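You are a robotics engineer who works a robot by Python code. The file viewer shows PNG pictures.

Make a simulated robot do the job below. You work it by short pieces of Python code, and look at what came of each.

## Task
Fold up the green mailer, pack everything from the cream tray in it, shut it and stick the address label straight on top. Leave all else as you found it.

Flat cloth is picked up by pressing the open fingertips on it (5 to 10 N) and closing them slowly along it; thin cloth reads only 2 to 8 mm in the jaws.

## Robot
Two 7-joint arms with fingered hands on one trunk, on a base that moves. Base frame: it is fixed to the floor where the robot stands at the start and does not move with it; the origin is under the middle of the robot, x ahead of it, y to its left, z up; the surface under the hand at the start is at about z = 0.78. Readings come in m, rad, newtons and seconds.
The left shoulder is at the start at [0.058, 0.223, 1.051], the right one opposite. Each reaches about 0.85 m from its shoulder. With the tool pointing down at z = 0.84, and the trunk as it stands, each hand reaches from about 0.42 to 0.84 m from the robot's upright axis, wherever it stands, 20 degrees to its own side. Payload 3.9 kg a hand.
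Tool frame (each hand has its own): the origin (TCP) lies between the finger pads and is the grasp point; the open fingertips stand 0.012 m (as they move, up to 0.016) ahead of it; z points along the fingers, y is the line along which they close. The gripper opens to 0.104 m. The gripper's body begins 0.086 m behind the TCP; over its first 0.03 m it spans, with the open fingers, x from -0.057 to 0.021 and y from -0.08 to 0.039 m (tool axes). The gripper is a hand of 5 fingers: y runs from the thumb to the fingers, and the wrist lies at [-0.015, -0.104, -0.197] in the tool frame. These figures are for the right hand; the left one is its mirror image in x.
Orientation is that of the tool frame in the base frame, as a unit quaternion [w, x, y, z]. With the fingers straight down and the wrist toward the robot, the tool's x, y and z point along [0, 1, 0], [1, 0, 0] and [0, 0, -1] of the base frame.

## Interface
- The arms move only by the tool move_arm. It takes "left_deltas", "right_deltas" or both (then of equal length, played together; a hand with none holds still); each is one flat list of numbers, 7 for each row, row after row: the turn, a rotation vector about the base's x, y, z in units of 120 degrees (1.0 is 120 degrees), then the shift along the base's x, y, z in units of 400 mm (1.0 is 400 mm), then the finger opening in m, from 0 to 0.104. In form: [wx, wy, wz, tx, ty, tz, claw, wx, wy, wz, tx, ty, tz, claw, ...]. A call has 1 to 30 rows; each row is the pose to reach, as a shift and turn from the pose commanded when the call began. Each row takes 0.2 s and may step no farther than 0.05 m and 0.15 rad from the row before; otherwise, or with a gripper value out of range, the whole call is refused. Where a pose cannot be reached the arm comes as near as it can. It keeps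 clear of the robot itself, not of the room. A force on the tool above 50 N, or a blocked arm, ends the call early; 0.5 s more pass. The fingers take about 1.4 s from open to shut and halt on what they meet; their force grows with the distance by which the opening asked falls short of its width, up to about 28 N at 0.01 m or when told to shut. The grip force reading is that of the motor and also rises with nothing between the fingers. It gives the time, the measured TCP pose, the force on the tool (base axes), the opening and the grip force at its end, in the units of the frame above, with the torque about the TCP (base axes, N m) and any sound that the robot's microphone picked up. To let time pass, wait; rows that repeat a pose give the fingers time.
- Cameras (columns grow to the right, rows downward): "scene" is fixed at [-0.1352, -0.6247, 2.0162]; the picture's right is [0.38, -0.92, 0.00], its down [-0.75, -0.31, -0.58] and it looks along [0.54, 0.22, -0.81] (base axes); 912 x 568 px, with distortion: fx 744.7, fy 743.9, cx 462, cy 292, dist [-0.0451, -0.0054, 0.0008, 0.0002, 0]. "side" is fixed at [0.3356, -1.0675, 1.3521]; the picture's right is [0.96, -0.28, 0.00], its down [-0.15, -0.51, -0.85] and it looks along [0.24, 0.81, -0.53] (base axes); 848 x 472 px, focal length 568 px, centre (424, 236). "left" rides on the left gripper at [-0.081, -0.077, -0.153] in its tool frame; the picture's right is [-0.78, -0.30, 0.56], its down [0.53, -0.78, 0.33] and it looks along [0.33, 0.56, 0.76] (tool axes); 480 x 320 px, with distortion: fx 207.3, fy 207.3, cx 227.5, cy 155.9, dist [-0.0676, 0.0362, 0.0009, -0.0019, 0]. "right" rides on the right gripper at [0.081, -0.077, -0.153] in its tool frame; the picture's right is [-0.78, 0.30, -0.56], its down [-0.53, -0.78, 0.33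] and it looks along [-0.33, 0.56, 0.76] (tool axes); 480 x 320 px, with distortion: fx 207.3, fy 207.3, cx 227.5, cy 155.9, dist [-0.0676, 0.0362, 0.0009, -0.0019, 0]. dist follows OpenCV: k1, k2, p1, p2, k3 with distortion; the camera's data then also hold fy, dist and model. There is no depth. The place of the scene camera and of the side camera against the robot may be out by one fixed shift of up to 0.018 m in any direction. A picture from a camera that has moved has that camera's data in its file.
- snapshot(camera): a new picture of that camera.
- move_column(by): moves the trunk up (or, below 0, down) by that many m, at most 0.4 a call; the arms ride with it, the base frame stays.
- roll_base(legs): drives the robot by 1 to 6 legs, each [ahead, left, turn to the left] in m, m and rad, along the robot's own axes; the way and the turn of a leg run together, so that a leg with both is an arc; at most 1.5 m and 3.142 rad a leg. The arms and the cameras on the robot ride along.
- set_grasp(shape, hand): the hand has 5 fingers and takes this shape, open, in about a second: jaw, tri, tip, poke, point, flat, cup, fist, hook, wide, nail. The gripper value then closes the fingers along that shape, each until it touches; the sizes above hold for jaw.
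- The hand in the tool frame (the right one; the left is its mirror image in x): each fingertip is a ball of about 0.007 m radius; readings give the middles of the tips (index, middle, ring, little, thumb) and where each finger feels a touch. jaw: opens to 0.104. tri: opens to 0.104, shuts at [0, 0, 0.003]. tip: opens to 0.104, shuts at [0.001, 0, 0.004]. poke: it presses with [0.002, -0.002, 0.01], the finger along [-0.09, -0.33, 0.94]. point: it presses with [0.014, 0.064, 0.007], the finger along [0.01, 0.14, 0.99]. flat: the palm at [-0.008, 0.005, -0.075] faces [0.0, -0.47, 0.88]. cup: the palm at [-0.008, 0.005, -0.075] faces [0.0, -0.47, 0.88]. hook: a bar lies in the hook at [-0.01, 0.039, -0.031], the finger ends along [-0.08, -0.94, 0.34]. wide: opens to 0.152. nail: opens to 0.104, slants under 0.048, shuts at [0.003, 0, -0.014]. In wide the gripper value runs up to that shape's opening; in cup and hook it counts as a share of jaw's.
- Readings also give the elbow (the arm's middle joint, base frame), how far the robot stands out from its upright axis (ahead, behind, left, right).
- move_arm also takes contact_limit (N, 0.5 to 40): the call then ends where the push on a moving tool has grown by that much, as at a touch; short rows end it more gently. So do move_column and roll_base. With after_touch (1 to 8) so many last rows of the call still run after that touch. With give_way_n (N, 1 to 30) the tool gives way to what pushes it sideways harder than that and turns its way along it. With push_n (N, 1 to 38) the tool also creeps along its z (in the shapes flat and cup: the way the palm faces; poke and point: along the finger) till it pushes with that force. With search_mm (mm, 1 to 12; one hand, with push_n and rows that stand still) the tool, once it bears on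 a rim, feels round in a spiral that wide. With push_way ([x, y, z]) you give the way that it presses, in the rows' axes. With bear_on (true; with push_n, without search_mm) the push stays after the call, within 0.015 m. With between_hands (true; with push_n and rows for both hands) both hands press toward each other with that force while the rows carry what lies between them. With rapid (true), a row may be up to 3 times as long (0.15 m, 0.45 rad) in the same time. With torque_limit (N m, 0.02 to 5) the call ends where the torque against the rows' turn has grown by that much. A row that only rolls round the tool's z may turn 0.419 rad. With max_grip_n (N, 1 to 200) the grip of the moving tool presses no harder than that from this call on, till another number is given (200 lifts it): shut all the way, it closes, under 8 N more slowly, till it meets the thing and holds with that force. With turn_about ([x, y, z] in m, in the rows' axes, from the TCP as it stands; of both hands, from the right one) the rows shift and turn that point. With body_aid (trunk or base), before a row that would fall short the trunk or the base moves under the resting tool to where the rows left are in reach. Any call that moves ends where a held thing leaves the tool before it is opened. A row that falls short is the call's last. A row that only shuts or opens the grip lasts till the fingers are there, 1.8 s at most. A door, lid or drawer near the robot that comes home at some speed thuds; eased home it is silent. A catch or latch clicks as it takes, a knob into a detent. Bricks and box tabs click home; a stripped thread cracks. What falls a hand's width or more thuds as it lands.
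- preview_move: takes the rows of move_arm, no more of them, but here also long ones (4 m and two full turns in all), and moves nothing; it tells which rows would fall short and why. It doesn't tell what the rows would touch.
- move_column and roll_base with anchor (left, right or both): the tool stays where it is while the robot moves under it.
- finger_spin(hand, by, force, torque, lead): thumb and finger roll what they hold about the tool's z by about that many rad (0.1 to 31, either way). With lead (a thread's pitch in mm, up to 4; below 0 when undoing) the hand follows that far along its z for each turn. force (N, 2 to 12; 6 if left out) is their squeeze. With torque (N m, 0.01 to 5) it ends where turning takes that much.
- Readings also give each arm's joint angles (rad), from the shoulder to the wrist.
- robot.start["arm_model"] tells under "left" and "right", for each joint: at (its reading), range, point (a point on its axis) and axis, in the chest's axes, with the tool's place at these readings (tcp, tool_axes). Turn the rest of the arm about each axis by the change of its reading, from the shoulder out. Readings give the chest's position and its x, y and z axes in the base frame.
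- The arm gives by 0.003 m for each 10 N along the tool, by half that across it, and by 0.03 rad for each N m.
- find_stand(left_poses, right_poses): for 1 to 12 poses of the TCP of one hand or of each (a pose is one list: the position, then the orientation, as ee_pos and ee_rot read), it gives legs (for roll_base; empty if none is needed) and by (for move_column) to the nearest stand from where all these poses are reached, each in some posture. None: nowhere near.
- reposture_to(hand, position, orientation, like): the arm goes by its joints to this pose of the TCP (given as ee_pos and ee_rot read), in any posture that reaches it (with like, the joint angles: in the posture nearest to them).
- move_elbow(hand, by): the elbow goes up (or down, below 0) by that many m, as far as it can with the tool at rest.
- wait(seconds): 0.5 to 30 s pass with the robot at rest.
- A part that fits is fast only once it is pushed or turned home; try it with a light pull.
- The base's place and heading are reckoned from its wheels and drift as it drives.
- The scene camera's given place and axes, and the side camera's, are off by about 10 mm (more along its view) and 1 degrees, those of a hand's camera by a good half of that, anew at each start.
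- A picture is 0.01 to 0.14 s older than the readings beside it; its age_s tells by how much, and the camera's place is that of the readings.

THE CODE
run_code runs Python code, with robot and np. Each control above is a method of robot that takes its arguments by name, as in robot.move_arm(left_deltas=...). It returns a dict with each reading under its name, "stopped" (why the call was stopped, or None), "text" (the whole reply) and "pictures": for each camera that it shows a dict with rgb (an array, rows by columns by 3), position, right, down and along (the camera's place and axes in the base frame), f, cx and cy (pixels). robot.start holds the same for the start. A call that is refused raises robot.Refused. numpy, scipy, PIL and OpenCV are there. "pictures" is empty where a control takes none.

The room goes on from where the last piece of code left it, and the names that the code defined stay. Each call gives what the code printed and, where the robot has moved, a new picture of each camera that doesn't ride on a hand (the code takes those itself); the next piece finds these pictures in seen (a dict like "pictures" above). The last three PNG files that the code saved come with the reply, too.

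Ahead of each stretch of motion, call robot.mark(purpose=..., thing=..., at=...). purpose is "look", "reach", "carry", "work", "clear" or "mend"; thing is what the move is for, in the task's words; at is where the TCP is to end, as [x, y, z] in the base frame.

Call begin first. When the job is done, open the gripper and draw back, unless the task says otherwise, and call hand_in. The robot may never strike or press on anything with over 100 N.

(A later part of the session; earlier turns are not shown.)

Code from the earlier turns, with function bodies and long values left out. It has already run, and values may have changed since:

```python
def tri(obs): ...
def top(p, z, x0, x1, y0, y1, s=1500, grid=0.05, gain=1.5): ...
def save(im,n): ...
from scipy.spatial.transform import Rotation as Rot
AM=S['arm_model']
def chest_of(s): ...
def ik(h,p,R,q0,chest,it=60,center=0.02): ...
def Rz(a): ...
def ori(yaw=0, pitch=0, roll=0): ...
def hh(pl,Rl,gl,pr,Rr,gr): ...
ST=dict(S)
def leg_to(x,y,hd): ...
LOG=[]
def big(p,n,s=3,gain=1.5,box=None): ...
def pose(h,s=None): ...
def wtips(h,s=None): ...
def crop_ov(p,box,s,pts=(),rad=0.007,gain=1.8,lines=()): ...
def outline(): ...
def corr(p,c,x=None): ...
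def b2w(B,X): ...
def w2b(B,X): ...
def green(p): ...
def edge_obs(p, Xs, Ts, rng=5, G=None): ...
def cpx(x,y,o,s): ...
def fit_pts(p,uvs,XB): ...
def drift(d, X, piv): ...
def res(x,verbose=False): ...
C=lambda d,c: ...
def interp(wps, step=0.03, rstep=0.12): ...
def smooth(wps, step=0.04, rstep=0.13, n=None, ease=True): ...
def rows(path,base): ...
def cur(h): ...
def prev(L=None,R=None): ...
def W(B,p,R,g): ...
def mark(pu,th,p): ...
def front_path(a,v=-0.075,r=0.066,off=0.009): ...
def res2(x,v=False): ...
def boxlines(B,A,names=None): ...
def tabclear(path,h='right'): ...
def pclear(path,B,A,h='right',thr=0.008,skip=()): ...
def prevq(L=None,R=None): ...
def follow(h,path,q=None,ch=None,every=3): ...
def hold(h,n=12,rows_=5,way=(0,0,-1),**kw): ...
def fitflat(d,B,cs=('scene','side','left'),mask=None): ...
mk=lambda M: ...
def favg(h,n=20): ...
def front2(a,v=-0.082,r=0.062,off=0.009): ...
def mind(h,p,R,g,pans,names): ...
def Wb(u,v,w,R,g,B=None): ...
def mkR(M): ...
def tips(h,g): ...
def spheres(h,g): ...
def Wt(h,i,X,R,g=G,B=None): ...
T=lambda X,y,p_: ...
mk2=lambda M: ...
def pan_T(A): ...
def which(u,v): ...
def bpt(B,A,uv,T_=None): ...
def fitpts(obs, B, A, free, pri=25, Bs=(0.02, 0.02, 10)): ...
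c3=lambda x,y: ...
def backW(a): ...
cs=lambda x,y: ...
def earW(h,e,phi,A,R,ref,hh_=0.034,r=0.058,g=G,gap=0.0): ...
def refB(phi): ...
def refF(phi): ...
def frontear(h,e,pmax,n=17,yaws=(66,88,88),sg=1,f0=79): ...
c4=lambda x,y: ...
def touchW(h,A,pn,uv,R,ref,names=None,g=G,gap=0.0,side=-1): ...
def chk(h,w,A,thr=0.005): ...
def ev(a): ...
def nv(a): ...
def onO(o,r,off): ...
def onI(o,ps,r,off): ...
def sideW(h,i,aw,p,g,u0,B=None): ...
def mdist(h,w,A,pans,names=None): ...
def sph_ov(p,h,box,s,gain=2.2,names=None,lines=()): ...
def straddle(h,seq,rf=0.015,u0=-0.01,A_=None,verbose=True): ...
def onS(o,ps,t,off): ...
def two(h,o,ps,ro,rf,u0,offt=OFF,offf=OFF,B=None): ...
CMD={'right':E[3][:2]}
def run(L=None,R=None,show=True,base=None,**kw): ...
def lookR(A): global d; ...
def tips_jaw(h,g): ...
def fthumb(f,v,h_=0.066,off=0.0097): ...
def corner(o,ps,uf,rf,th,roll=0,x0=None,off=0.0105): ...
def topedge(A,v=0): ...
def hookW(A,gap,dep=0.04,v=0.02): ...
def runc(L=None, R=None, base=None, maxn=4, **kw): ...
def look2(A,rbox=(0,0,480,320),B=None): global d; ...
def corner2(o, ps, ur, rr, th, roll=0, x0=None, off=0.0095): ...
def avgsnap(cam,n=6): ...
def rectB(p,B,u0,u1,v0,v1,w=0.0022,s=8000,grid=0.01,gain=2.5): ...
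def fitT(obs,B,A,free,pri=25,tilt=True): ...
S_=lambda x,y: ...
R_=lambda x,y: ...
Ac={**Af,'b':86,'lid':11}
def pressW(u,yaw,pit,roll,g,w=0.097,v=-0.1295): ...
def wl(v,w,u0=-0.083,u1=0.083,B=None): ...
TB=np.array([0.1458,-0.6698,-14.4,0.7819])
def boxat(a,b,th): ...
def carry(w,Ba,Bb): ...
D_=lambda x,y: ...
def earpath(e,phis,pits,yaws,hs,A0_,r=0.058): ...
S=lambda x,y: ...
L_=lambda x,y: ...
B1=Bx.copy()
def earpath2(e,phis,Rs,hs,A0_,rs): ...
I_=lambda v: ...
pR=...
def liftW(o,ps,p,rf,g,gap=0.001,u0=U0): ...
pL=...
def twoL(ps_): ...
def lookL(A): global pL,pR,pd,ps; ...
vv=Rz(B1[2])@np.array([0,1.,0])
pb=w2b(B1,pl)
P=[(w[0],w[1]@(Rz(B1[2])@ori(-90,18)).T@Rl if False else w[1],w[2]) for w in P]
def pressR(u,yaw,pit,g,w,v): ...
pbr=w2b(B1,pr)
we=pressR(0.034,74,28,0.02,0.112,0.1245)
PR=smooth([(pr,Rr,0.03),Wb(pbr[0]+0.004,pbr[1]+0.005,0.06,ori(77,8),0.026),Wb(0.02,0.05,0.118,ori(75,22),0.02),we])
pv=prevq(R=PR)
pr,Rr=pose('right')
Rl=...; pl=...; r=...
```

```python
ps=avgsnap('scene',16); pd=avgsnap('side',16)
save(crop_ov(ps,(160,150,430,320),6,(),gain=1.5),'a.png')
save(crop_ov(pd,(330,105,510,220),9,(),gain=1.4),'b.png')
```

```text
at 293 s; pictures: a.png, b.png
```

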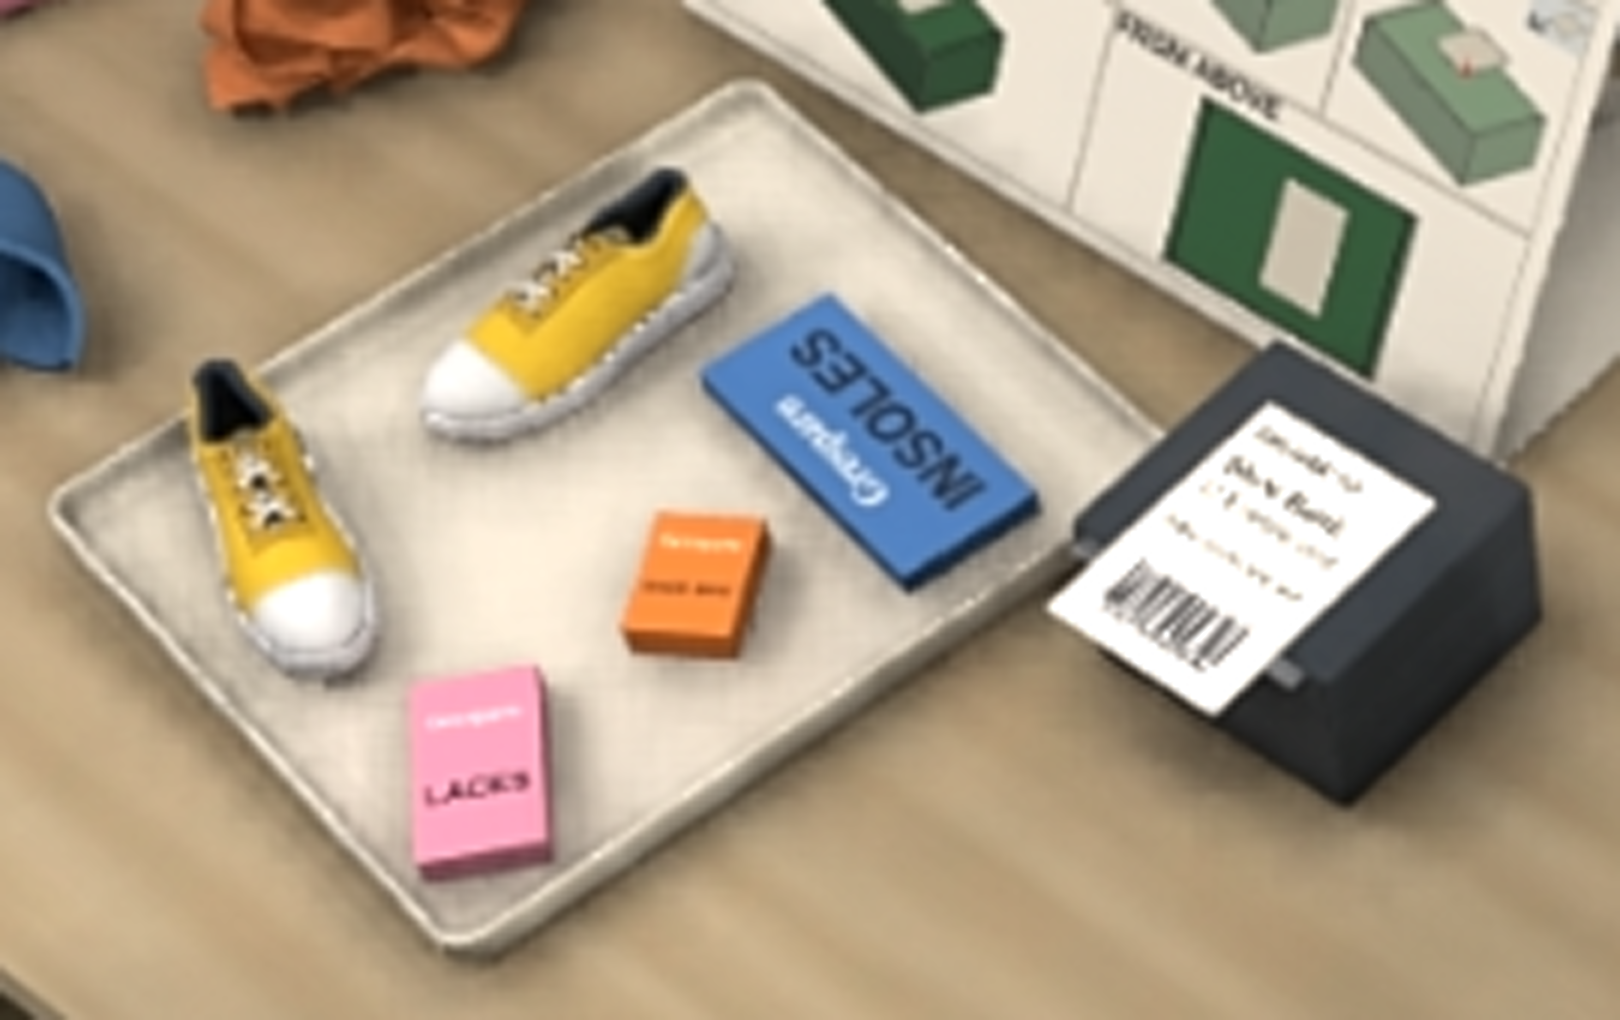

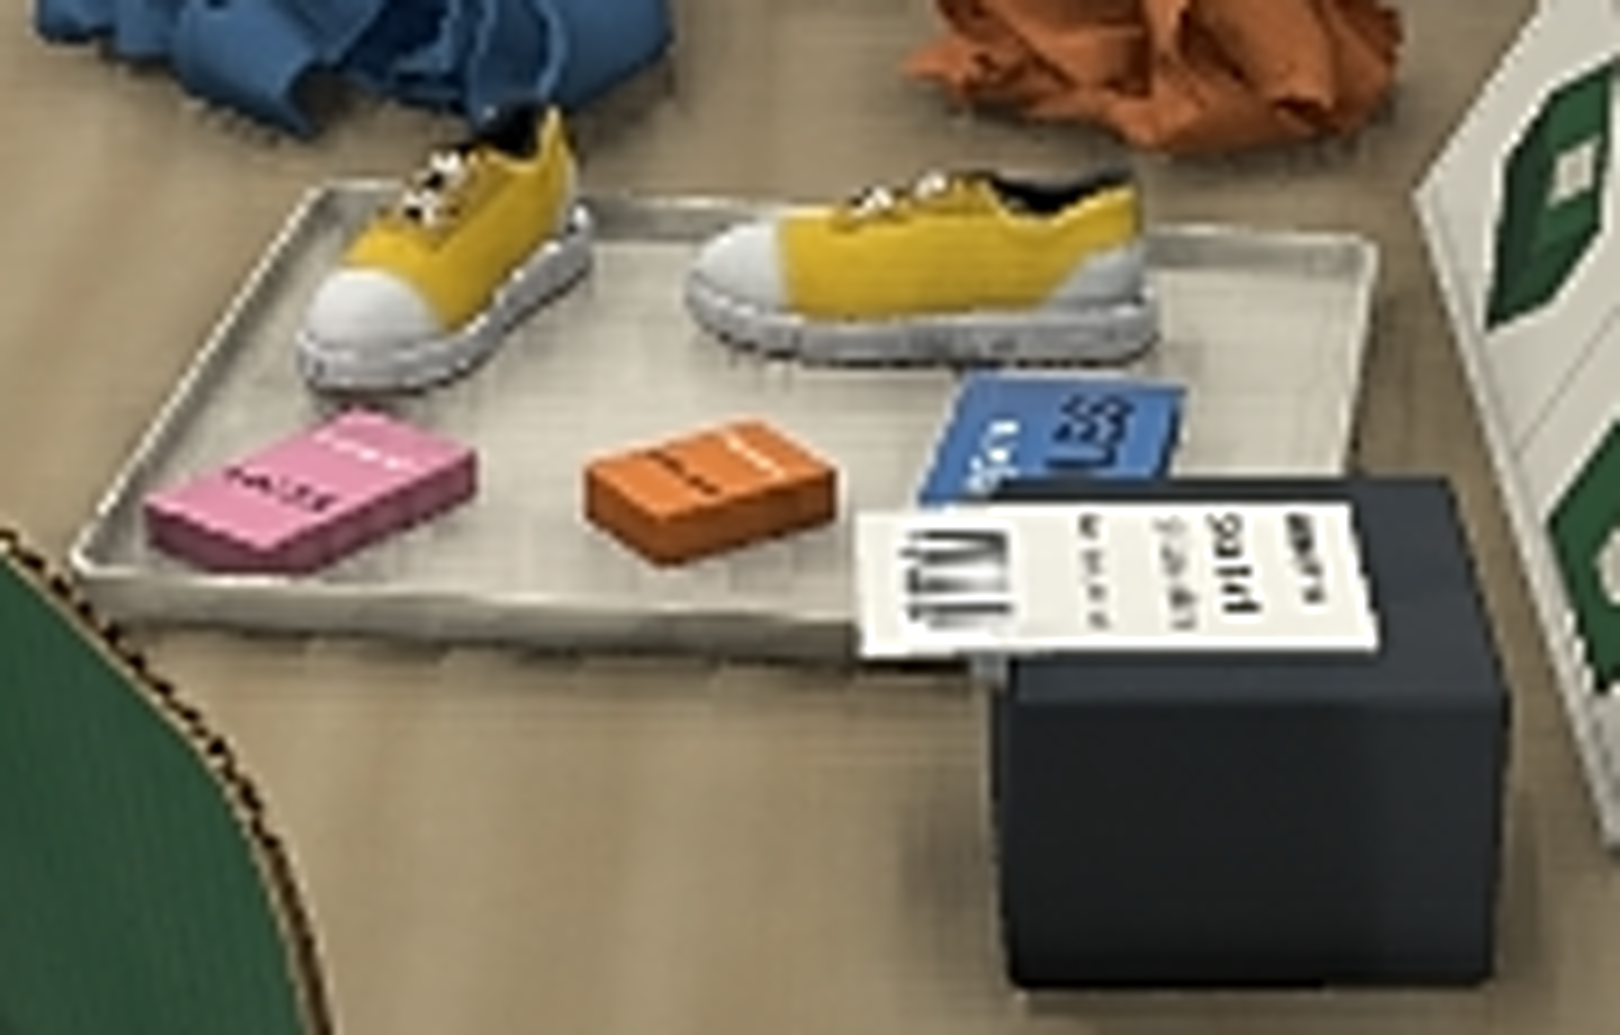

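```python
S=lambda x,y:cpx(x,y,(160,150),6); D_=lambda x,y:cpx(x,y,(330,105),9)
pairs={'or':[((654,511),(760,419)),((768,515),(836,468)),((740,640),(660,514)),((622,625),(585,468))],
'pk':[((409,682),(362,405)),((538,664),(476,452)),((550,843),(270,548)),((419,866),(146,508))],
'bl':[((699,370),(966,375)),((829,293),(1187,386))],
'lab':[((1269,402),(1348,505)),((1437,501),(1377,647)),((1211,716),(862,657)),((1046,606),(857,513))],
'disp':[((1278,338),(1447,480)),((1530,487),(1508,695)),((1325,690),(1012,700)),((1075,518),(990,480)),((1345,805),(1012,985)),((1541,622),(1492,980))],
'tray':[((55,505),(325,186)),((745,82),(1372,238)),((455,945),(78,570))],
'sh':[((215,362),(530,105)),((675,170),(1135,172)),((420,415),(688,290)),((322,668),(325,365))],
'orb':[((737,659),(662,565)),((625,650),(586,520))]}
TRI={}
for k,v in pairs.items():
    TRI[k]=[]
    for a,b in v:
        X,res=tri([(ps,S(*a)),(pd,D_(*b))]); TRI[k].append(X); print(k,np.round(X,4),'T',np.round(w2b(TB,X),3),res)
save(top(ps,0.80,0.40,0.90,-0.18,0.36,s=2500),'a.png')
```

```text
or [0.6515 0.1873 0.7998] T [0.277 0.956 0.018] [array([ 0. , -0.2]), array([-0.1,  0.1])]
or [0.662  0.1453 0.8029] T [0.297 0.918 0.021] [array([-0.1,  0.3]), array([ 0.2, -0.2])]
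or [0.6083 0.1242 0.8046] T [0.251 0.884 0.023] [array([ 0.1, -0.2]), array([-0.1,  0.1])]
or [0.5999 0.1693 0.8001] T [0.231 0.926 0.018] [array([-0.1,  0.3]), array([ 0.2, -0.2])]
pk [0.5507 0.2269 0.7995] T [0.169 0.969 0.018] [array([ 0., -0.]), array([-0.,  0.])]
pk [0.5743 0.1883 0.7994] T [0.202 0.938 0.018] [array([-0. ,  0.2]), array([ 0.1, -0.1])]
pk [0.51   0.1427 0.799 ] T [0.151 0.878 0.017] [array([ 0.1, -0.3]), array([-0.2,  0.2])]
pk [0.4845 0.1801 0.7976] T [0.117 0.907 0.016] [array([-0. ,  0.1]), array([ 0., -0.])]
bl [0.7172 0.2091 0.7972] T [0.335 0.993 0.015] [array([-0.1,  0.5]), array([ 0.3, -0.3])]
bl [0.7717 0.1846 0.7966] T [0.394 0.983 0.015] [array([ 0.1, -0.2]), array([-0.2,  0.1])]
lab [ 0.7381 -0.0255  0.8566] T [0.413 0.771 0.075] [array([-0. ,  0.1]), array([ 0.1, -0.1])]
lab [ 0.7173 -0.1006  0.8579] T [0.412 0.693 0.076] [array([-0.1,  0.3]), array([ 0.3, -0.2])]
lab [ 0.6077 -0.0696  0.8549] T [0.298 0.696 0.073] [array([ 0., -0.]), array([-0.,  0.])]
lab [0.6276 0.0036 0.8556] T [0.299 0.772 0.074] [array([-0.1,  0.2]), array([ 0.2, -0.1])]
disp [ 0.7677 -0.0138  0.8545] T [0.439 0.79  0.073] [array([-0.1,  0.2]), array([ 0.2, -0.1])]
disp [ 0.7376 -0.1264  0.8554] T [0.438 0.673 0.074] [array([-0. ,  0.1]), array([ 0.1, -0.1])]
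disp [ 0.6324 -0.0999  0.8551] T [0.33  0.673 0.073] [array([ 0.1, -0.3]), array([-0.3,  0.2])]
disp [0.6635 0.0119 0.8569] T [0.332 0.789 0.075] [array([-0.2,  0.8]), array([ 0.6, -0.5])]
disp [ 0.6355 -0.0976  0.7834] T [0.332 0.676 0.002] [array([-0.1,  0.3]), array([ 0.3, -0.2])]
disp [ 0.7378 -0.1261  0.7832] T [0.438 0.674 0.001] [array([ 0.2, -0.6]), array([-0.5,  0.4])]
tray [0.5723 0.3958 0.7982] T [0.148 1.138 0.016] [array([-0.,  0.]), array([ 0., -0.])]
tray [0.8585 0.2728 0.7969] T [0.456 1.09  0.015] [array([ 0.2, -0.4]), array([-0.3,  0.3])]
tray [0.4623 0.1519 0.7952] T [0.102 0.875 0.013] [array([-0.,  0.]), array([ 0., -0.])]
sh [0.6276 0.3508 0.8347] T [0.213 1.108 0.053] [array([-0.2,  0.8]), array([ 0.5, -0.4])]
sh [0.7755 0.2446 0.8361] T [0.383 1.042 0.054] [array([ 0.1, -0.2]), array([-0.2,  0.1])]
sh [0.6601 0.2958 0.7951] T [0.258 1.063 0.013] [array([-0.2,  0.6]), array([ 0.4, -0.3])]
sh [0.5463 0.2612 0.7973] T [0.156 1.001 0.015] [array([ 0.1, -0.3]), array([-0.2,  0.2])]
orb [0.6106 0.1311 0.7873] T [0.251 0.891 0.005] [array([-0.,  0.]), array([ 0., -0.])]
orb [0.6005 0.1728 0.7835] T [0.231 0.929 0.002] [array([-0.1,  0.3]), array([ 0.2, -0.2])]
at 293 s; pictures: a.png
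```

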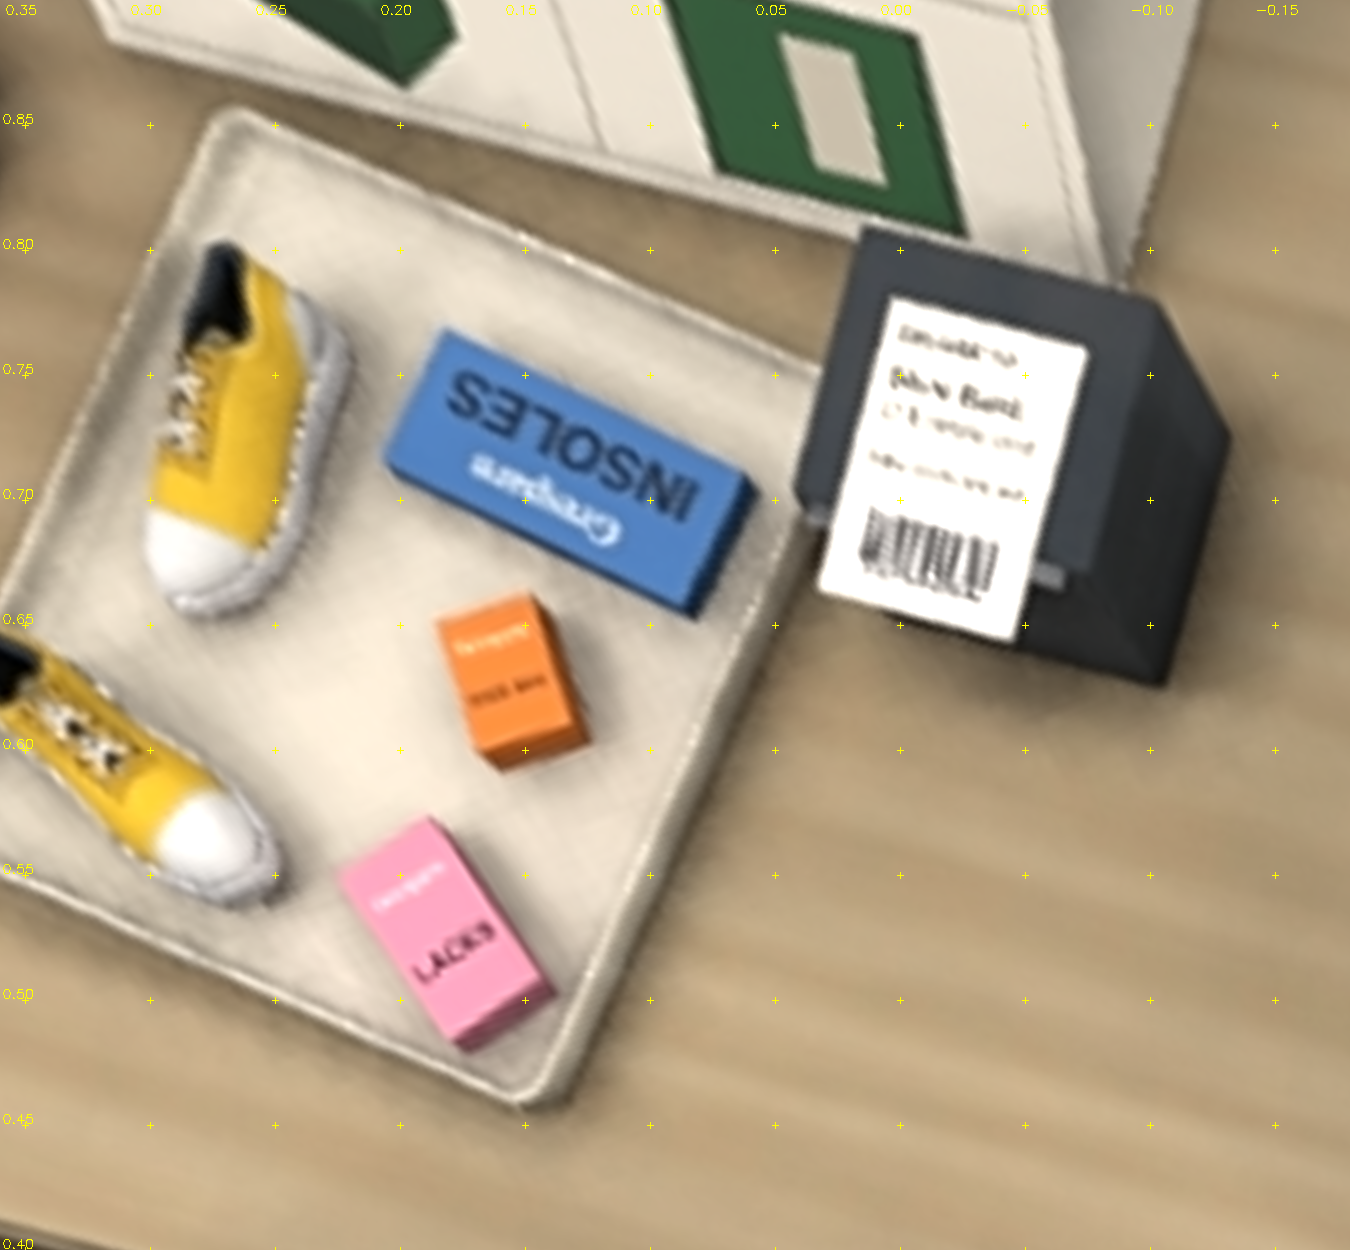

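```python
ch=chest_of(ST); rx,ry,rh=ST['robot x, y, heading']
def chest_at(a,b,th):
    p=b2w(TB,[a,b,0]); hd=TB[2]+th; dR=Rz(hd-np.degrees(rh))
    return (np.array([p[0],p[1],0])+dR@(ch[0]-np.array([rx,ry,0])),dR@ch[1])
Bn=boxat(0.162,0.50,-10)
wl_=carry(cur('left'),B1,Bn); print(np.round(w2b(TB,wl_[0]),3))
q=np.array(ST['left_joint angles']); print('tow',[np.round(x,2) for x in ik('left',wl_[0],wl_[1],q,ch)[:4]])
zt=0.785
ITEMS={'blue':(0.718,0.142,-24),'pink':(0.530,0.1845,-55),'orange':(0.630,0.1565,-70),'shoe1':(0.592,0.311,-42),'shoe2':(0.722,0.266,-112)}
Bs=B1.copy()
for st in [(-0.305,0.70,-15),(-0.305,0.66,-10),(-0.305,0.72,-20)]:
    c2=chest_at(*st); print(st); B1=Bn
    q0=np.array([0.8,0.5,-1.0,1.4,1.4,-0.8,0.0])
    L_=[(k,(np.array([v[0],v[1],zt+0.012]),ori(v[2],0))) for k,v in ITEMS.items()]+[('C3',Wb(0.019,-0.056,0.02,ori(-90,0),0)),('C3up',Wb(0.0,-0.056,0.13,ori(-90,0),0)),('C1',Wb(0.0,0.068,0.03,ori(-90,0),0)),
      ('tuck',Wb(0.09,0.03,0.27,ori(0,0),0)),('flap0',Wb(0.11,0.18,0.17,ori(-90,30),0)),('flap165',Wb(0.02,0.08,0.17,ori(-85,30),0)),('label',(b2w(TB,[0.305,0.733,0.075]),ori(TB[2],65)))]
    for k,w in L_:
        q,e,er,mg,el=ik('left',w[0],w[1],q0,c2); print('  L',k,np.round(q,2),round(e,3),round(er,2),round(mg,2))
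    q0=np.array([0.8,0.5,-1.0,1.4,1.4,-0.8,0.0])
    for k,w in [('tuck',Wb(0.09,-0.03,0.27,ori(0,0),0)),('flap0',Wb(0.11,-0.18,0.17,ori(90,30),0)),('flap165',Wb(0.02,-0.08,0.17,ori(85,30),0)),('close',Wb(-0.085,0,0.11,ori(0,45),0))]:
        q,e,er,mg,el=ik('right',w[0],w[1],q0,c2); print('  R',k,np.round(q,2),round(e,3),round(er,2),round(mg,2))
B1=Bs
```

```text
[0.135 0.635 0.026]
tow [array([ 0.98,  0.81, -0.56,  0.33,  1.46, -1.86, -2.33]), np.float64(0.03), np.float64(0.03), np.float64(0.14)]
(-0.305, 0.7, -15)
  L blue [ 0.78  0.87 -0.96  1.27  0.8  -0.81  0.54] 0.0 0.0 1.2
  L pink [ 0.41  1.31 -0.95  1.91  0.93 -0.54  0.3 ] 0.0 0.0 0.6
  L orange [ 0.6   1.01 -0.8   1.41  1.5  -0.82 -0.64] 0.0 0.0 1.11
  L shoe1 [ 0.31  1.49 -0.93  1.69  1.36 -0.31  0.04] 0.0 0.0 0.82
  L shoe2 [ 1.18  0.62 -0.76  0.03  1.53 -1.59 -2.16] 0.034 0.02 0.0
  L C3 [ 1.07 -0.12 -1.19  0.65  1.44 -0.98 -0.95] 0.0 0.0 0.28
  L C3up [ 1.21  0.02 -1.24  1.05  1.44 -1.09 -0.6 ] 0.0 0.0 0.43
  L C1 [ 0.96  0.3  -1.14  1.21  1.4  -1.06 -0.82] 0.0 0.0 0.7
  L tuck [ 1.61  0.1  -1.48  1.25  0.96 -1.45  1.25] 0.0 0.0 0.51
  L flap0 [ 1.04  0.34 -0.55  0.75  1.79 -1.43 -1.42] 0.0 0.0 0.58
  L flap165 [ 0.8   0.42 -0.7   1.43  1.67 -1.04 -0.95] 0.0 0.0 0.83
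  L label [ 0.1  -0.27  0.1   1.4   0.33  0.38 -0.62] 0.0 0.0 0.13
  R tuck [ 1.52  0.48 -1.35  1.48  0.99 -1.35  0.91] 0.0 0.0 0.66
  R flap0 [ 1.26  0.41 -0.65  0.33  1.86 -1.78 -1.75] 0.058 0.04 0.23
  R flap165 [ 0.89  0.52 -0.57  1.07  1.91 -1.48 -1.37] 0.0 0.0 0.53
  R close [-0.07  0.38 -0.72  2.15 -0.89 -0.83  1.08] 0.0 0.0 0.36
(-0.305, 0.66, -10)
  L blue [ 0.85  0.79 -0.96  1.14  0.89 -0.78  0.35] 0.0 0.0 1.11
  L pink [ 0.47  1.26 -0.95  1.81  1.16 -0.56  0.  ] 0.0 0.0 0.7
  L orange [ 0.66  0.92 -0.77  1.27  1.53 -0.92 -0.8 ] 0.0 0.0 1.09
  L shoe1 [ 0.34  1.38 -0.83  1.55  1.6  -0.45 -0.34] 0.0 0.0 0.97
  L shoe2 [ 1.08  0.7  -0.8   0.37  1.6  -1.59 -2.02] 0.06 0.05 0.33
  L C3 [ 1.06 -0.11 -1.21  0.72  1.45 -1.01 -0.98] 0.0 0.0 0.29
  L C3up [ 1.2   0.03 -1.25  1.1   1.47 -1.12 -0.65] 0.0 0.0 0.43
  L C1 [ 0.96  0.29 -1.15  1.2   1.43 -1.1  -0.9 ] 0.0 0.0 0.69
  L tuck [ 1.61  0.11 -1.48  1.3   0.97 -1.43  1.21] 0.0 0.0 0.51
  L flap0 [ 1.13  0.27 -0.57  0.57  1.79 -1.52 -1.53] 0.0 0.0 0.49
  L flap165 [ 0.81  0.4  -0.69  1.39  1.71 -1.12 -1.03] 0.0 0.0 0.8
  L label [ 0.11 -0.25  0.1   1.39  0.14  0.34 -0.41] 0.0 0.0 0.15
  R tuck [ 1.55  0.53 -1.4   1.58  0.98 -1.39  1.05] 0.0 0.0 0.61
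  R flap0 [ 1.2   0.45 -0.55  0.38  1.82 -1.74 -1.72] 0.024 0.03 0.26
  R flap165 [ 0.76  0.6  -0.5   1.29  1.89 -1.38 -1.25] 0.0 0.0 0.63
  R close [-0.08  0.35 -0.79  2.16 -1.02 -0.96  1.14] 0.0 0.0 0.36
(-0.305, 0.72, -20)
  L blue [ 0.71  0.97 -0.93  1.37  0.75 -0.82  0.67] 0.0 0.0 1.14
  L pink [ 0.32  1.39 -0.94  1.98  0.75 -0.5   0.55] 0.0 0.0 0.53
  L orange [ 0.52  1.13 -0.81  1.5   1.51 -0.72 -0.53] 0.0 0.0 1.01
  L shoe1 [ 0.23  1.6  -0.99  1.78  0.98 -0.18  0.52] 0.0 0.0 0.74
  L shoe2 [ 1.13  0.69 -0.64  0.03  1.48 -1.59 -2.16] 0.015 0.01 0.0
  L C3 [ 1.06 -0.05 -1.17  0.71  1.41 -0.96 -0.88] 0.0 0.0 0.35
  L C3up [ 1.2   0.08 -1.22  1.08  1.4  -1.09 -0.54] 0.0 0.0 0.49
  L C1 [ 0.94  0.37 -1.12  1.26  1.37 -1.04 -0.74] 0.0 0.0 0.77
  L tuck [ 1.62  0.16 -1.49  1.27  0.96 -1.48  1.3 ] 0.0 0.0 0.53
  L flap0 [ 0.96  0.44 -0.51  0.9   1.79 -1.38 -1.34] 0.0 0.0 0.63
  L flap165 [ 0.76  0.49 -0.68  1.5   1.65 -0.98 -0.89] 0.0 0.0 0.9
  L label [ 0.21  0.28 -0.59  1.43 -1.59 -0.93  1.88] 0.0 0.0 0.68
  R tuck [ 1.51  0.38 -1.32  1.38  1.   -1.31  0.81] 0.0 0.0 0.7
  R flap0 [ 1.28  0.35 -0.7   0.33  1.88 -1.77 -1.75] 0.082 0.07 0.23
  R flap165 [ 1.01  0.41 -0.64  0.86  1.91 -1.55 -1.47] 0.0 0.0 0.46
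  R close [-0.03  0.37 -0.71  2.11 -0.79 -0.74  1.01] 0.0 0.0 0.4
at 293 s; pictures: none, as the robot has not moved
```

```python
def chrel(s):
    x,y,h=s['robot x, y, heading']; cp,cR=chest_of(s); R=Rz(-np.degrees(h)); return R@(cp-np.array([x,y,0])),R@cR
seenz=set()
for d_ in LOG:
    cp,cR=chrel(d_['st']); k=round(cp[2],2)
    if k not in seenz: seenz.add(k); print(np.round(cp,3),np.round(Rot.from_matrix(cR).as_rotvec(degrees=True),1))
print(np.round(chrel(ST)[0],3)); print(AM['left']['point'][:4], AM['left']['point'][4:])
print({k:v for k,v in robot.start.items() if 'chest' in k or 'trunk' in k})
```

```text
[ 0.017 -0.003  1.057] [0.1 9.6 0.4]
[-0.01  0.    1.14] [0.1 3.9 0.3]
[0.008 0.002 1.098] [ 0.   6.6 -0.4]
[-0.022  0.002  1.207] [ 0.   1.  -0.4]
[-0.024  0.002  1.21 ]
[[0.0389, 0.1558, 0.0002], [0.039, 0.2253, 0.0], [0.136, 0.2381, 0.0091], [0.3636, 0.2511, 0.0409]] [[0.3727, 0.168, 0.0935], [0.3503, -0.0079, 0.1976], [0.3902, -0.008, 0.1599]]
{'trunk travel left (down, up)': [-0.175, 0.216], 'chest position': [0.0193, -0.0026, 1.0568], 'chest axes': [[0.9859, 0.0004, -0.1675], [0.0, 1.0, 0.0021], [0.1675, -0.0021, 0.9859]]}
at 293 s; pictures: none, as the robot has not moved
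```

```python
def chest_at(a,b,th,z=1.21):
    p=b2w(TB,[a,b,0]); hd=TB[2]+th
    xo=np.interp(z,[1.057,1.098,1.14,1.21],[0.018,0.006,-0.008,-0.024]); pt=np.interp(z,[1.057,1.098,1.14,1.21],[9.6,6.6,3.9,1.0])
    return (np.array([p[0],p[1],0])+Rz(hd)@[xo,0,z],Rz(hd)@Rot.from_euler('y',pt,degrees=True).as_matrix())
Bs=B1.copy(); Bn=boxat(0.155,0.47,-5); B1=Bn
q0=np.array([0.8,0.5,-1.0,1.4,1.4,-0.8,0.0])
def rep(h,L_,c2):
    o=[]
    for k,w in L_:
        q,e,er,mg,el=ik(h,w[0],w[1],q0,c2); o.append(f'{k}:{e:.3f}/{mg:.2f}/q4={q[3]:.1f}/q6={q[5]:.1f}')
    print('  ',h,'  '.join(o))
Lp=[(k,(np.array([v[0],v[1],zt+0.012]),ori(v[2],0))) for k,v in ITEMS.items()]+[('C3',Wb(0.019,-0.056,0.02,ori(-90,0),0)),('C3up',Wb(0.0,-0.056,0.13,ori(-90,0),0)),('C1',Wb(0.0,0.068,0.03,ori(-90,0),0))]
Lc=[('tuck',Wb(0.09,0.03,0.27,ori(0,0),0)),('tuck20',Wb(0.09,0.03,0.27,ori(0,20),0)),('flap0',Wb(0.11,0.18,0.17,ori(-90,30),0)),('flap165',Wb(0.02,0.08,0.17,ori(-85,30),0)),('label',(b2w(TB,[0.305,0.733,0.075]),ori(TB[2],63))),('place',Wb(-0.04,0,0.13,ori(0,63),0))]
Rc=[('tuck',Wb(0.09,-0.03,0.27,ori(0,0),0)),('tuck20',Wb(0.09,-0.03,0.27,ori(0,20),0)),('flap0',Wb(0.11,-0.18,0.17,ori(90,30),0)),('flap165',Wb(0.02,-0.08,0.17,ori(85,30),0)),('close',Wb(-0.085,0,0.11,ori(0,45),0)),('press',Wb(0.04,0,0.10,ori(70,10),0))]
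for st in [(-0.305,0.66,-15,1.08),(-0.305,0.68,-20,1.08),(-0.305,0.64,-15,1.08),(-0.305,0.66,-20,1.1)]:
    print(st); c2=chest_at(*st); rep('left',Lp,c2)
for st in [(-0.305,0.66,-20,1.08),(-0.305,0.66,-25,1.15),(-0.305,0.5,-5,1.08),(-0.305,0.5,-5,1.2),(-0.33,0.48,0,1.15)]:
    print(st); c2=chest_at(*st); rep('left',Lc,c2); rep('right',Rc,c2)
B1=Bs
```

```text
(-0.305, 0.66, -15, 1.08)
   left blue:0.000/0.91/q4=1.6/q6=-1.0  pink:0.000/0.34/q4=2.2/q6=-0.5  orange:0.000/0.83/q4=1.7/q6=-1.0  shoe1:0.000/0.63/q4=1.9/q6=-0.5  shoe2:0.000/0.22/q4=0.3/q6=-1.8  C3:0.000/0.52/q4=1.3/q6=-1.1  C3up:0.000/0.54/q4=1.4/q6=-1.2  C1:0.000/0.83/q4=1.7/q6=-1.2
(-0.305, 0.68, -20, 1.08)
   left blue:0.000/0.82/q4=1.7/q6=-1.0  pink:0.000/0.27/q4=2.2/q6=-0.4  orange:0.000/0.74/q4=1.8/q6=-0.8  shoe1:0.000/0.56/q4=2.0/q6=-0.4  shoe2:0.000/0.29/q4=0.7/q6=-1.7  C3:0.000/0.58/q4=1.3/q6=-1.1  C3up:0.000/0.60/q4=1.4/q6=-1.2  C1:0.000/0.78/q4=1.7/q6=-1.1
(-0.305, 0.64, -15, 1.08)
   left blue:0.000/0.93/q4=1.6/q6=-1.0  pink:0.000/0.37/q4=2.1/q6=-0.5  orange:0.000/0.86/q4=1.7/q6=-1.0  shoe1:0.000/0.69/q4=1.8/q6=-0.5  shoe2:0.005/0.00/q4=0.0/q6=-1.8  C3:0.000/0.58/q4=1.3/q6=-1.1  C3up:0.000/0.60/q4=1.5/q6=-1.2  C1:0.000/0.78/q4=1.7/q6=-1.2
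(-0.305, 0.66, -20, 1.1)
   left blue:0.000/0.89/q4=1.6/q6=-0.9  pink:0.000/0.34/q4=2.2/q6=-0.3  orange:0.000/0.81/q4=1.7/q6=-0.8  shoe1:0.000/0.64/q4=1.9/q6=-0.4  shoe2:0.000/0.25/q4=0.4/q6=-1.8  C3:0.000/0.63/q4=1.3/q6=-1.1  C3up:0.000/0.66/q4=1.5/q6=-1.2  C1:0.000/0.78/q4=1.7/q6=-1.1
(-0.305, 0.66, -20, 1.08)
   left tuck:0.000/0.43/q4=1.4/q6=-1.6  tuck20:0.000/0.37/q4=1.7/q6=-1.6  flap0:0.000/0.69/q4=1.5/q6=-1.3  flap165:0.000/0.60/q4=1.9/q6=-1.0  label:0.000/0.46/q4=2.1/q6=-0.8  place:0.000/0.29/q4=1.9/q6=-1.4
   right tuck:0.000/0.59/q4=1.4/q6=-1.4  tuck20:0.000/0.65/q4=1.8/q6=-1.4  flap0:0.041/0.10/q4=0.3/q6=-1.9  flap165:0.000/0.46/q4=1.2/q6=-1.5  close:0.008/0.00/q4=2.5/q6=-1.2  press:0.000/0.79/q4=1.5/q6=-1.2
(-0.305, 0.66, -25, 1.15)
   left tuck:0.000/0.45/q4=1.5/q6=-1.6  tuck20:0.000/0.30/q4=1.8/q6=-1.7  flap0:0.000/0.73/q4=1.4/q6=-1.3  flap165:0.000/0.64/q4=1.9/q6=-0.8  label:0.000/0.66/q4=1.9/q6=-0.7  place:0.000/0.37/q4=1.8/q6=-1.4
   right tuck:0.000/0.64/q4=1.3/q6=-1.3  tuck20:0.000/0.75/q4=1.7/q6=-1.3  flap0:0.077/0.18/q4=0.3/q6=-1.8  flap165:0.000/0.42/q4=0.9/q6=-1.6  close:0.000/0.23/q4=2.3/q6=-0.9  press:0.000/0.68/q4=1.2/q6=-1.2
(-0.305, 0.5, -5, 1.08)
   left tuck:0.000/0.50/q4=1.6/q6=-1.5  tuck20:0.000/0.47/q4=1.9/q6=-1.5  flap0:0.000/0.42/q4=1.1/q6=-1.6  flap165:0.000/0.75/q4=1.8/q6=-1.2  label:0.000/0.57/q4=1.9/q6=-0.3  place:0.000/0.23/q4=2.3/q6=-1.1
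   right tuck:0.000/0.50/q4=1.6/q6=-1.5  tuck20:0.000/0.47/q4=1.9/q6=-1.5  flap0:0.000/0.45/q4=1.1/q6=-1.6  flap165:0.000/0.75/q4=1.8/q6=-1.2  close:0.000/0.13/q4=2.4/q6=-1.3  press:0.000/0.74/q4=1.8/q6=-1.1
(-0.305, 0.5, -5, 1.2)
   left tuck:0.000/0.57/q4=1.6/q6=-1.4  tuck20:0.000/0.45/q4=1.9/q6=-1.6  flap0:0.000/0.40/q4=0.7/q6=-1.6  flap165:0.000/0.79/q4=1.5/q6=-1.2  label:0.000/0.42/q4=1.5/q6=0.2  place:0.000/0.59/q4=1.9/q6=-0.9
   right tuck:0.000/0.56/q4=1.6/q6=-1.4  tuck20:0.000/0.44/q4=1.8/q6=-1.6  flap0:0.000/0.43/q4=0.8/q6=-1.6  flap165:0.000/0.82/q4=1.5/q6=-1.2  close:0.000/0.44/q4=2.1/q6=-1.1  press:0.000/0.85/q4=1.5/q6=-0.9
(-0.33, 0.48, 0, 1.15)
   left tuck:0.000/0.59/q4=1.5/q6=-1.4  tuck20:0.000/0.54/q4=1.8/q6=-1.5  flap0:0.000/0.23/q4=0.3/q6=-1.8  flap165:0.000/0.69/q4=1.4/q6=-1.3  label:0.000/0.51/q4=1.5/q6=0.0  place:0.000/0.48/q4=2.0/q6=-0.9
   right tuck:0.000/0.53/q4=1.5/q6=-1.5  tuck20:0.000/0.43/q4=1.8/q6=-1.6  flap0:0.000/0.47/q4=0.9/q6=-1.5  flap165:0.000/0.84/q4=1.6/q6=-1.2  close:0.000/0.35/q4=2.2/q6=-1.3  press:0.000/0.91/q4=1.6/q6=-1.0
at 293 s; pictures: none, as the robot has not moved
```

```python
def RF(x,y,z):
    X,Y,h=ST['robot x, y, heading']; return np.array([X,Y,0])+Rz(np.degrees(h))@[x,y,z]
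def RH(): return np.degrees(ST['robot x, y, heading'][2])
Ba=B1.copy(); Ba[2]+=1.0; Bn=boxat(0.155,0.465,-6)
pr,Rr=pose('right'); CMD['right']=(pr-[0,0,0.024],Rr)
PR=smooth([(pr,Rr,0.02),Wb(0.022,0.10,0.125,ori(74,28),0.02),Wb(-0.03,0.03,0.18,ori(65,25),0.025),(RF(0.36,-0.12,1.03),ori(RH()+55,20),0.03),(RF(0.33,-0.27,1.07),ori(RH()+35,20),0.03)],n=15)
pl,Rl=pose('left'); we=carry((pl,Rl,0.0),Ba,Bn); loc=w2b(Ba,pl); N=25; PL=[]; Bs=B1.copy()
for i in range(N):
    s=np.clip((i-4)/(N-5),0,1); s1=0.6*s*s*(3-2*s)+0.4*s; s2=np.clip(s*1.35,0,1); s2=s2*s2*(3-2*s2)
    th=Ba[2]+(Bn[2]-Ba[2])*s2; A0_=w2b(TB,pl); A1_=w2b(TB,we[0])
    p=b2w(TB,[A0_[0]+(A1_[0]-A0_[0])*s2,A0_[1]+(A1_[1]-A0_[1])*s1,A0_[2]+0.002*min(1,(i+1)/3)])
    PL.append((p,Rz(th-Ba[2])@Rl,0.0)); c=p-Rz(th)@loc; B1=np.array([c[0],c[1],th,0.7819]); w=PR[min(i,len(PR)-1)]
    if i<15: print(i,np.round(w2b(TB,c)[:2],3),round(th-TB[2]),chk('right',w,Ac,0.02)[:2],hh(p,PL[-1][1],0.01,w[0],w[1],w[2])[0])
B1=Bs
print(prevq(L=PL,R=PR))
```

```text
0 [0.109 0.176] 27 [(5, 'lid', 'li'), (6, 'lid', 'palm')] 9
1 [0.109 0.176] 27 [(10, 'lid', 'li'), (11, 'lid', 'palm')] 15
2 [0.109 0.176] 27 [] 32
3 [0.109 0.176] 27 [] 59
4 [0.109 0.176] 27 [] 86
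5 [0.11  0.183] 27 [] 122
6 [0.112 0.192] 25 [] 165
7 [0.115 0.201] 23 [] 213
8 [0.119 0.213] 21 [] 264
9 [0.124 0.225] 18 [] 316
10 [0.128 0.239] 15 [] 370
11 [0.133 0.254] 12 [] 424
12 [0.138 0.271] 9 [] 476
13 [0.142 0.288] 5 [] 527
14 [0.146 0.307] 2 [] 574
every row is in reach
at 293 s; pictures: scene, side
```

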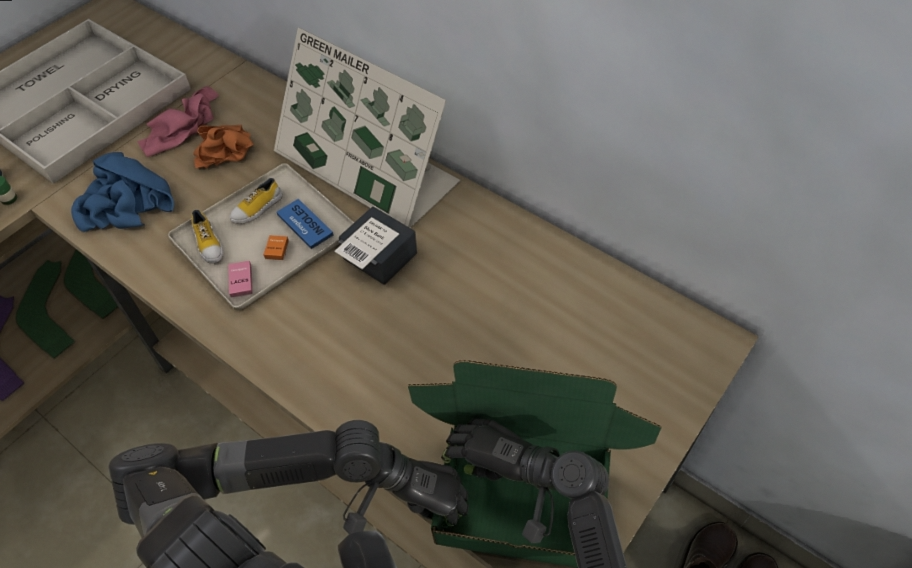

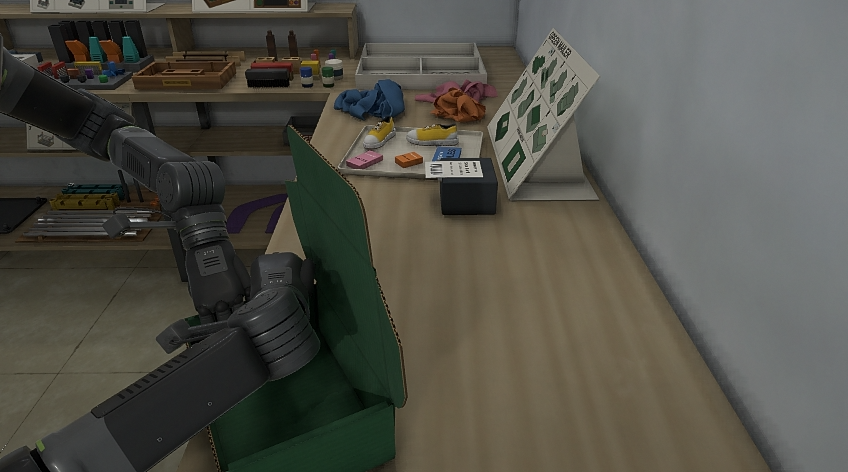

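```python
mark('carry','green mailer',PL[-1][0])
r=runc(L=PL,R=PR,base=('right',)); CMD['left']=None
ps=avgsnap('scene',6); pd=avgsnap('side',6); pL=avgsnap('left',4); pR=avgsnap('right',4)
save(crop_ov(ps,(300,220,640,520),4,(),gain=2,lines=boxlines(Bn,Ac)),'a.png')
save(crop_ov(pd,(200,60,520,380),3.2,(),gain=2,lines=boxlines(Bn,Ac)),'b.png')
save(np.vstack([crop_ov(pL,(0,0,480,320),2.5,(),gain=2,lines=boxlines(Bn,Ac)),crop_ov(pR,(0,0,480,320),2.5,(),gain=2)]),'c.png')
```

```text
Traceback (most recent call last):
  File "code144", line 2, in <module>
    r=runc(L=PL,R=PR,base=('right',)); CMD['left']=None
  File "code77", line 8, in runc
    r=run(L=L,R=R,base=base,**kw)
  File "code68", line 9, in run
    r=upd(robot.move_arm(**a,**kw),show)
          ~~~~~~~~~~~~~~^^^^^^^^^^
Refused: row 1 steps farther than a row can; nothing moved
at 293 s; pictures: scene, side
```

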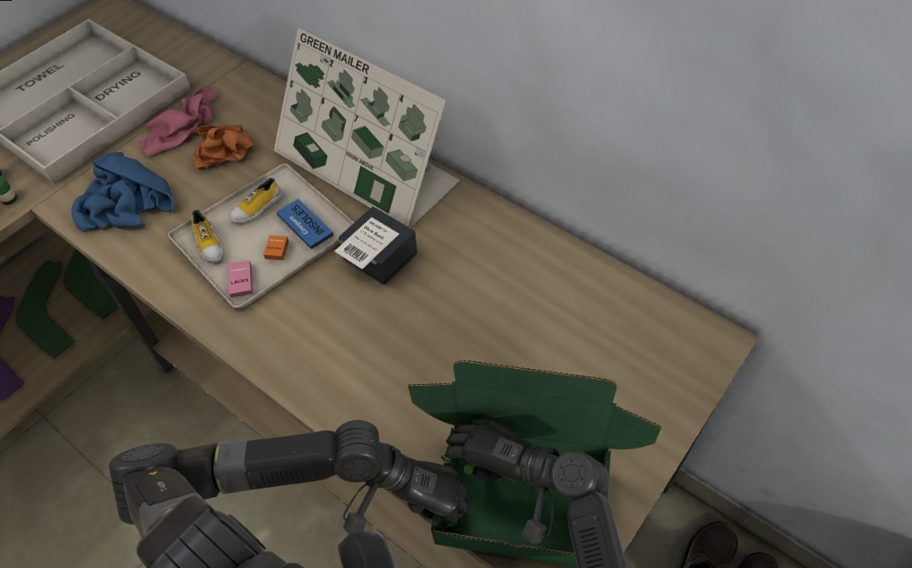

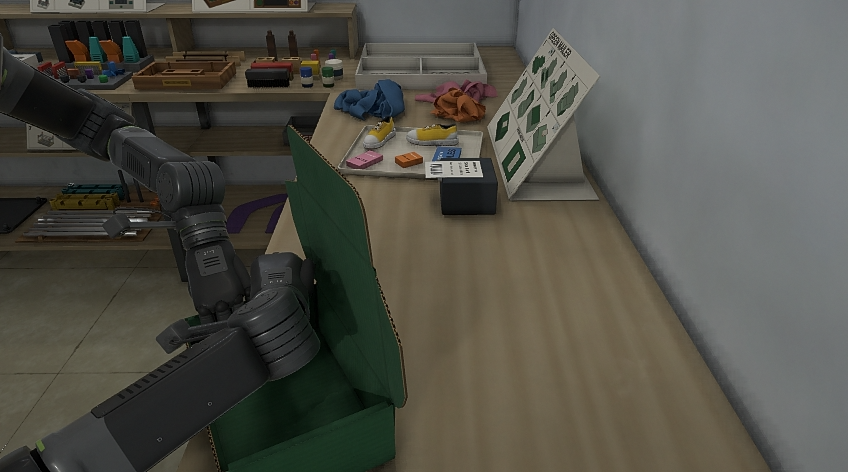

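```python
PR=[(pr+[0,0,0.002],Rr,0.02)]+PR; PL=[PL[0]]+PL
mark('carry','green mailer',PL[-1][0])
r=runc(L=PL,R=PR,base=('right',)); CMD['left']=None
ps=avgsnap('scene',6); pd=avgsnap('side',6); pL=avgsnap('left',4); pR=avgsnap('right',4)
save(crop_ov(ps,(300,220,640,520),4,(),gain=2,lines=boxlines(Bn,Ac)),'a.png')
save(crop_ov(pd,(200,60,520,380),3.2,(),gain=2,lines=boxlines(Bn,Ac)),'b.png')
save(np.vstack([crop_ov(pL,(0,0,480,320),2.5,(),gain=2,lines=boxlines(Bn,Ac)),crop_ov(pR,(0,0,480,320),2.5,(),gain=2)]),'c.png')
```

```text
t 299.7 stopped: None
  left [0.4125, -0.119, 0.8067] F [0.6, -1.1, 1.4] M [0.07, 0.0, 0.03] g 0.0077 27.5 el [0.1884, -0.0937, 1.0709]
  right [0.1174, -0.8369, 1.0715] F [0.3, 0.0, -0.5] M [-0.05, 0.01, 0.01] g 0.0289 0.1 el [-0.3011, -0.9742, 1.3382]
  | left_touch: [[-0.0067, 0.0044, 0.0027], [0.0108, 0.004, 0.0001], [0.0255, 0.0039, -0.0038], -, [0.0001, -0.0046, 0.0027]]
  | left joints allow a turn about the tool's z of: [0.175, -1.571]
  | right joints allow a turn about the tool's z of: [0.0, -3.665]
at 300 s; pictures: scene, side, a.png, b.png, c.png
```

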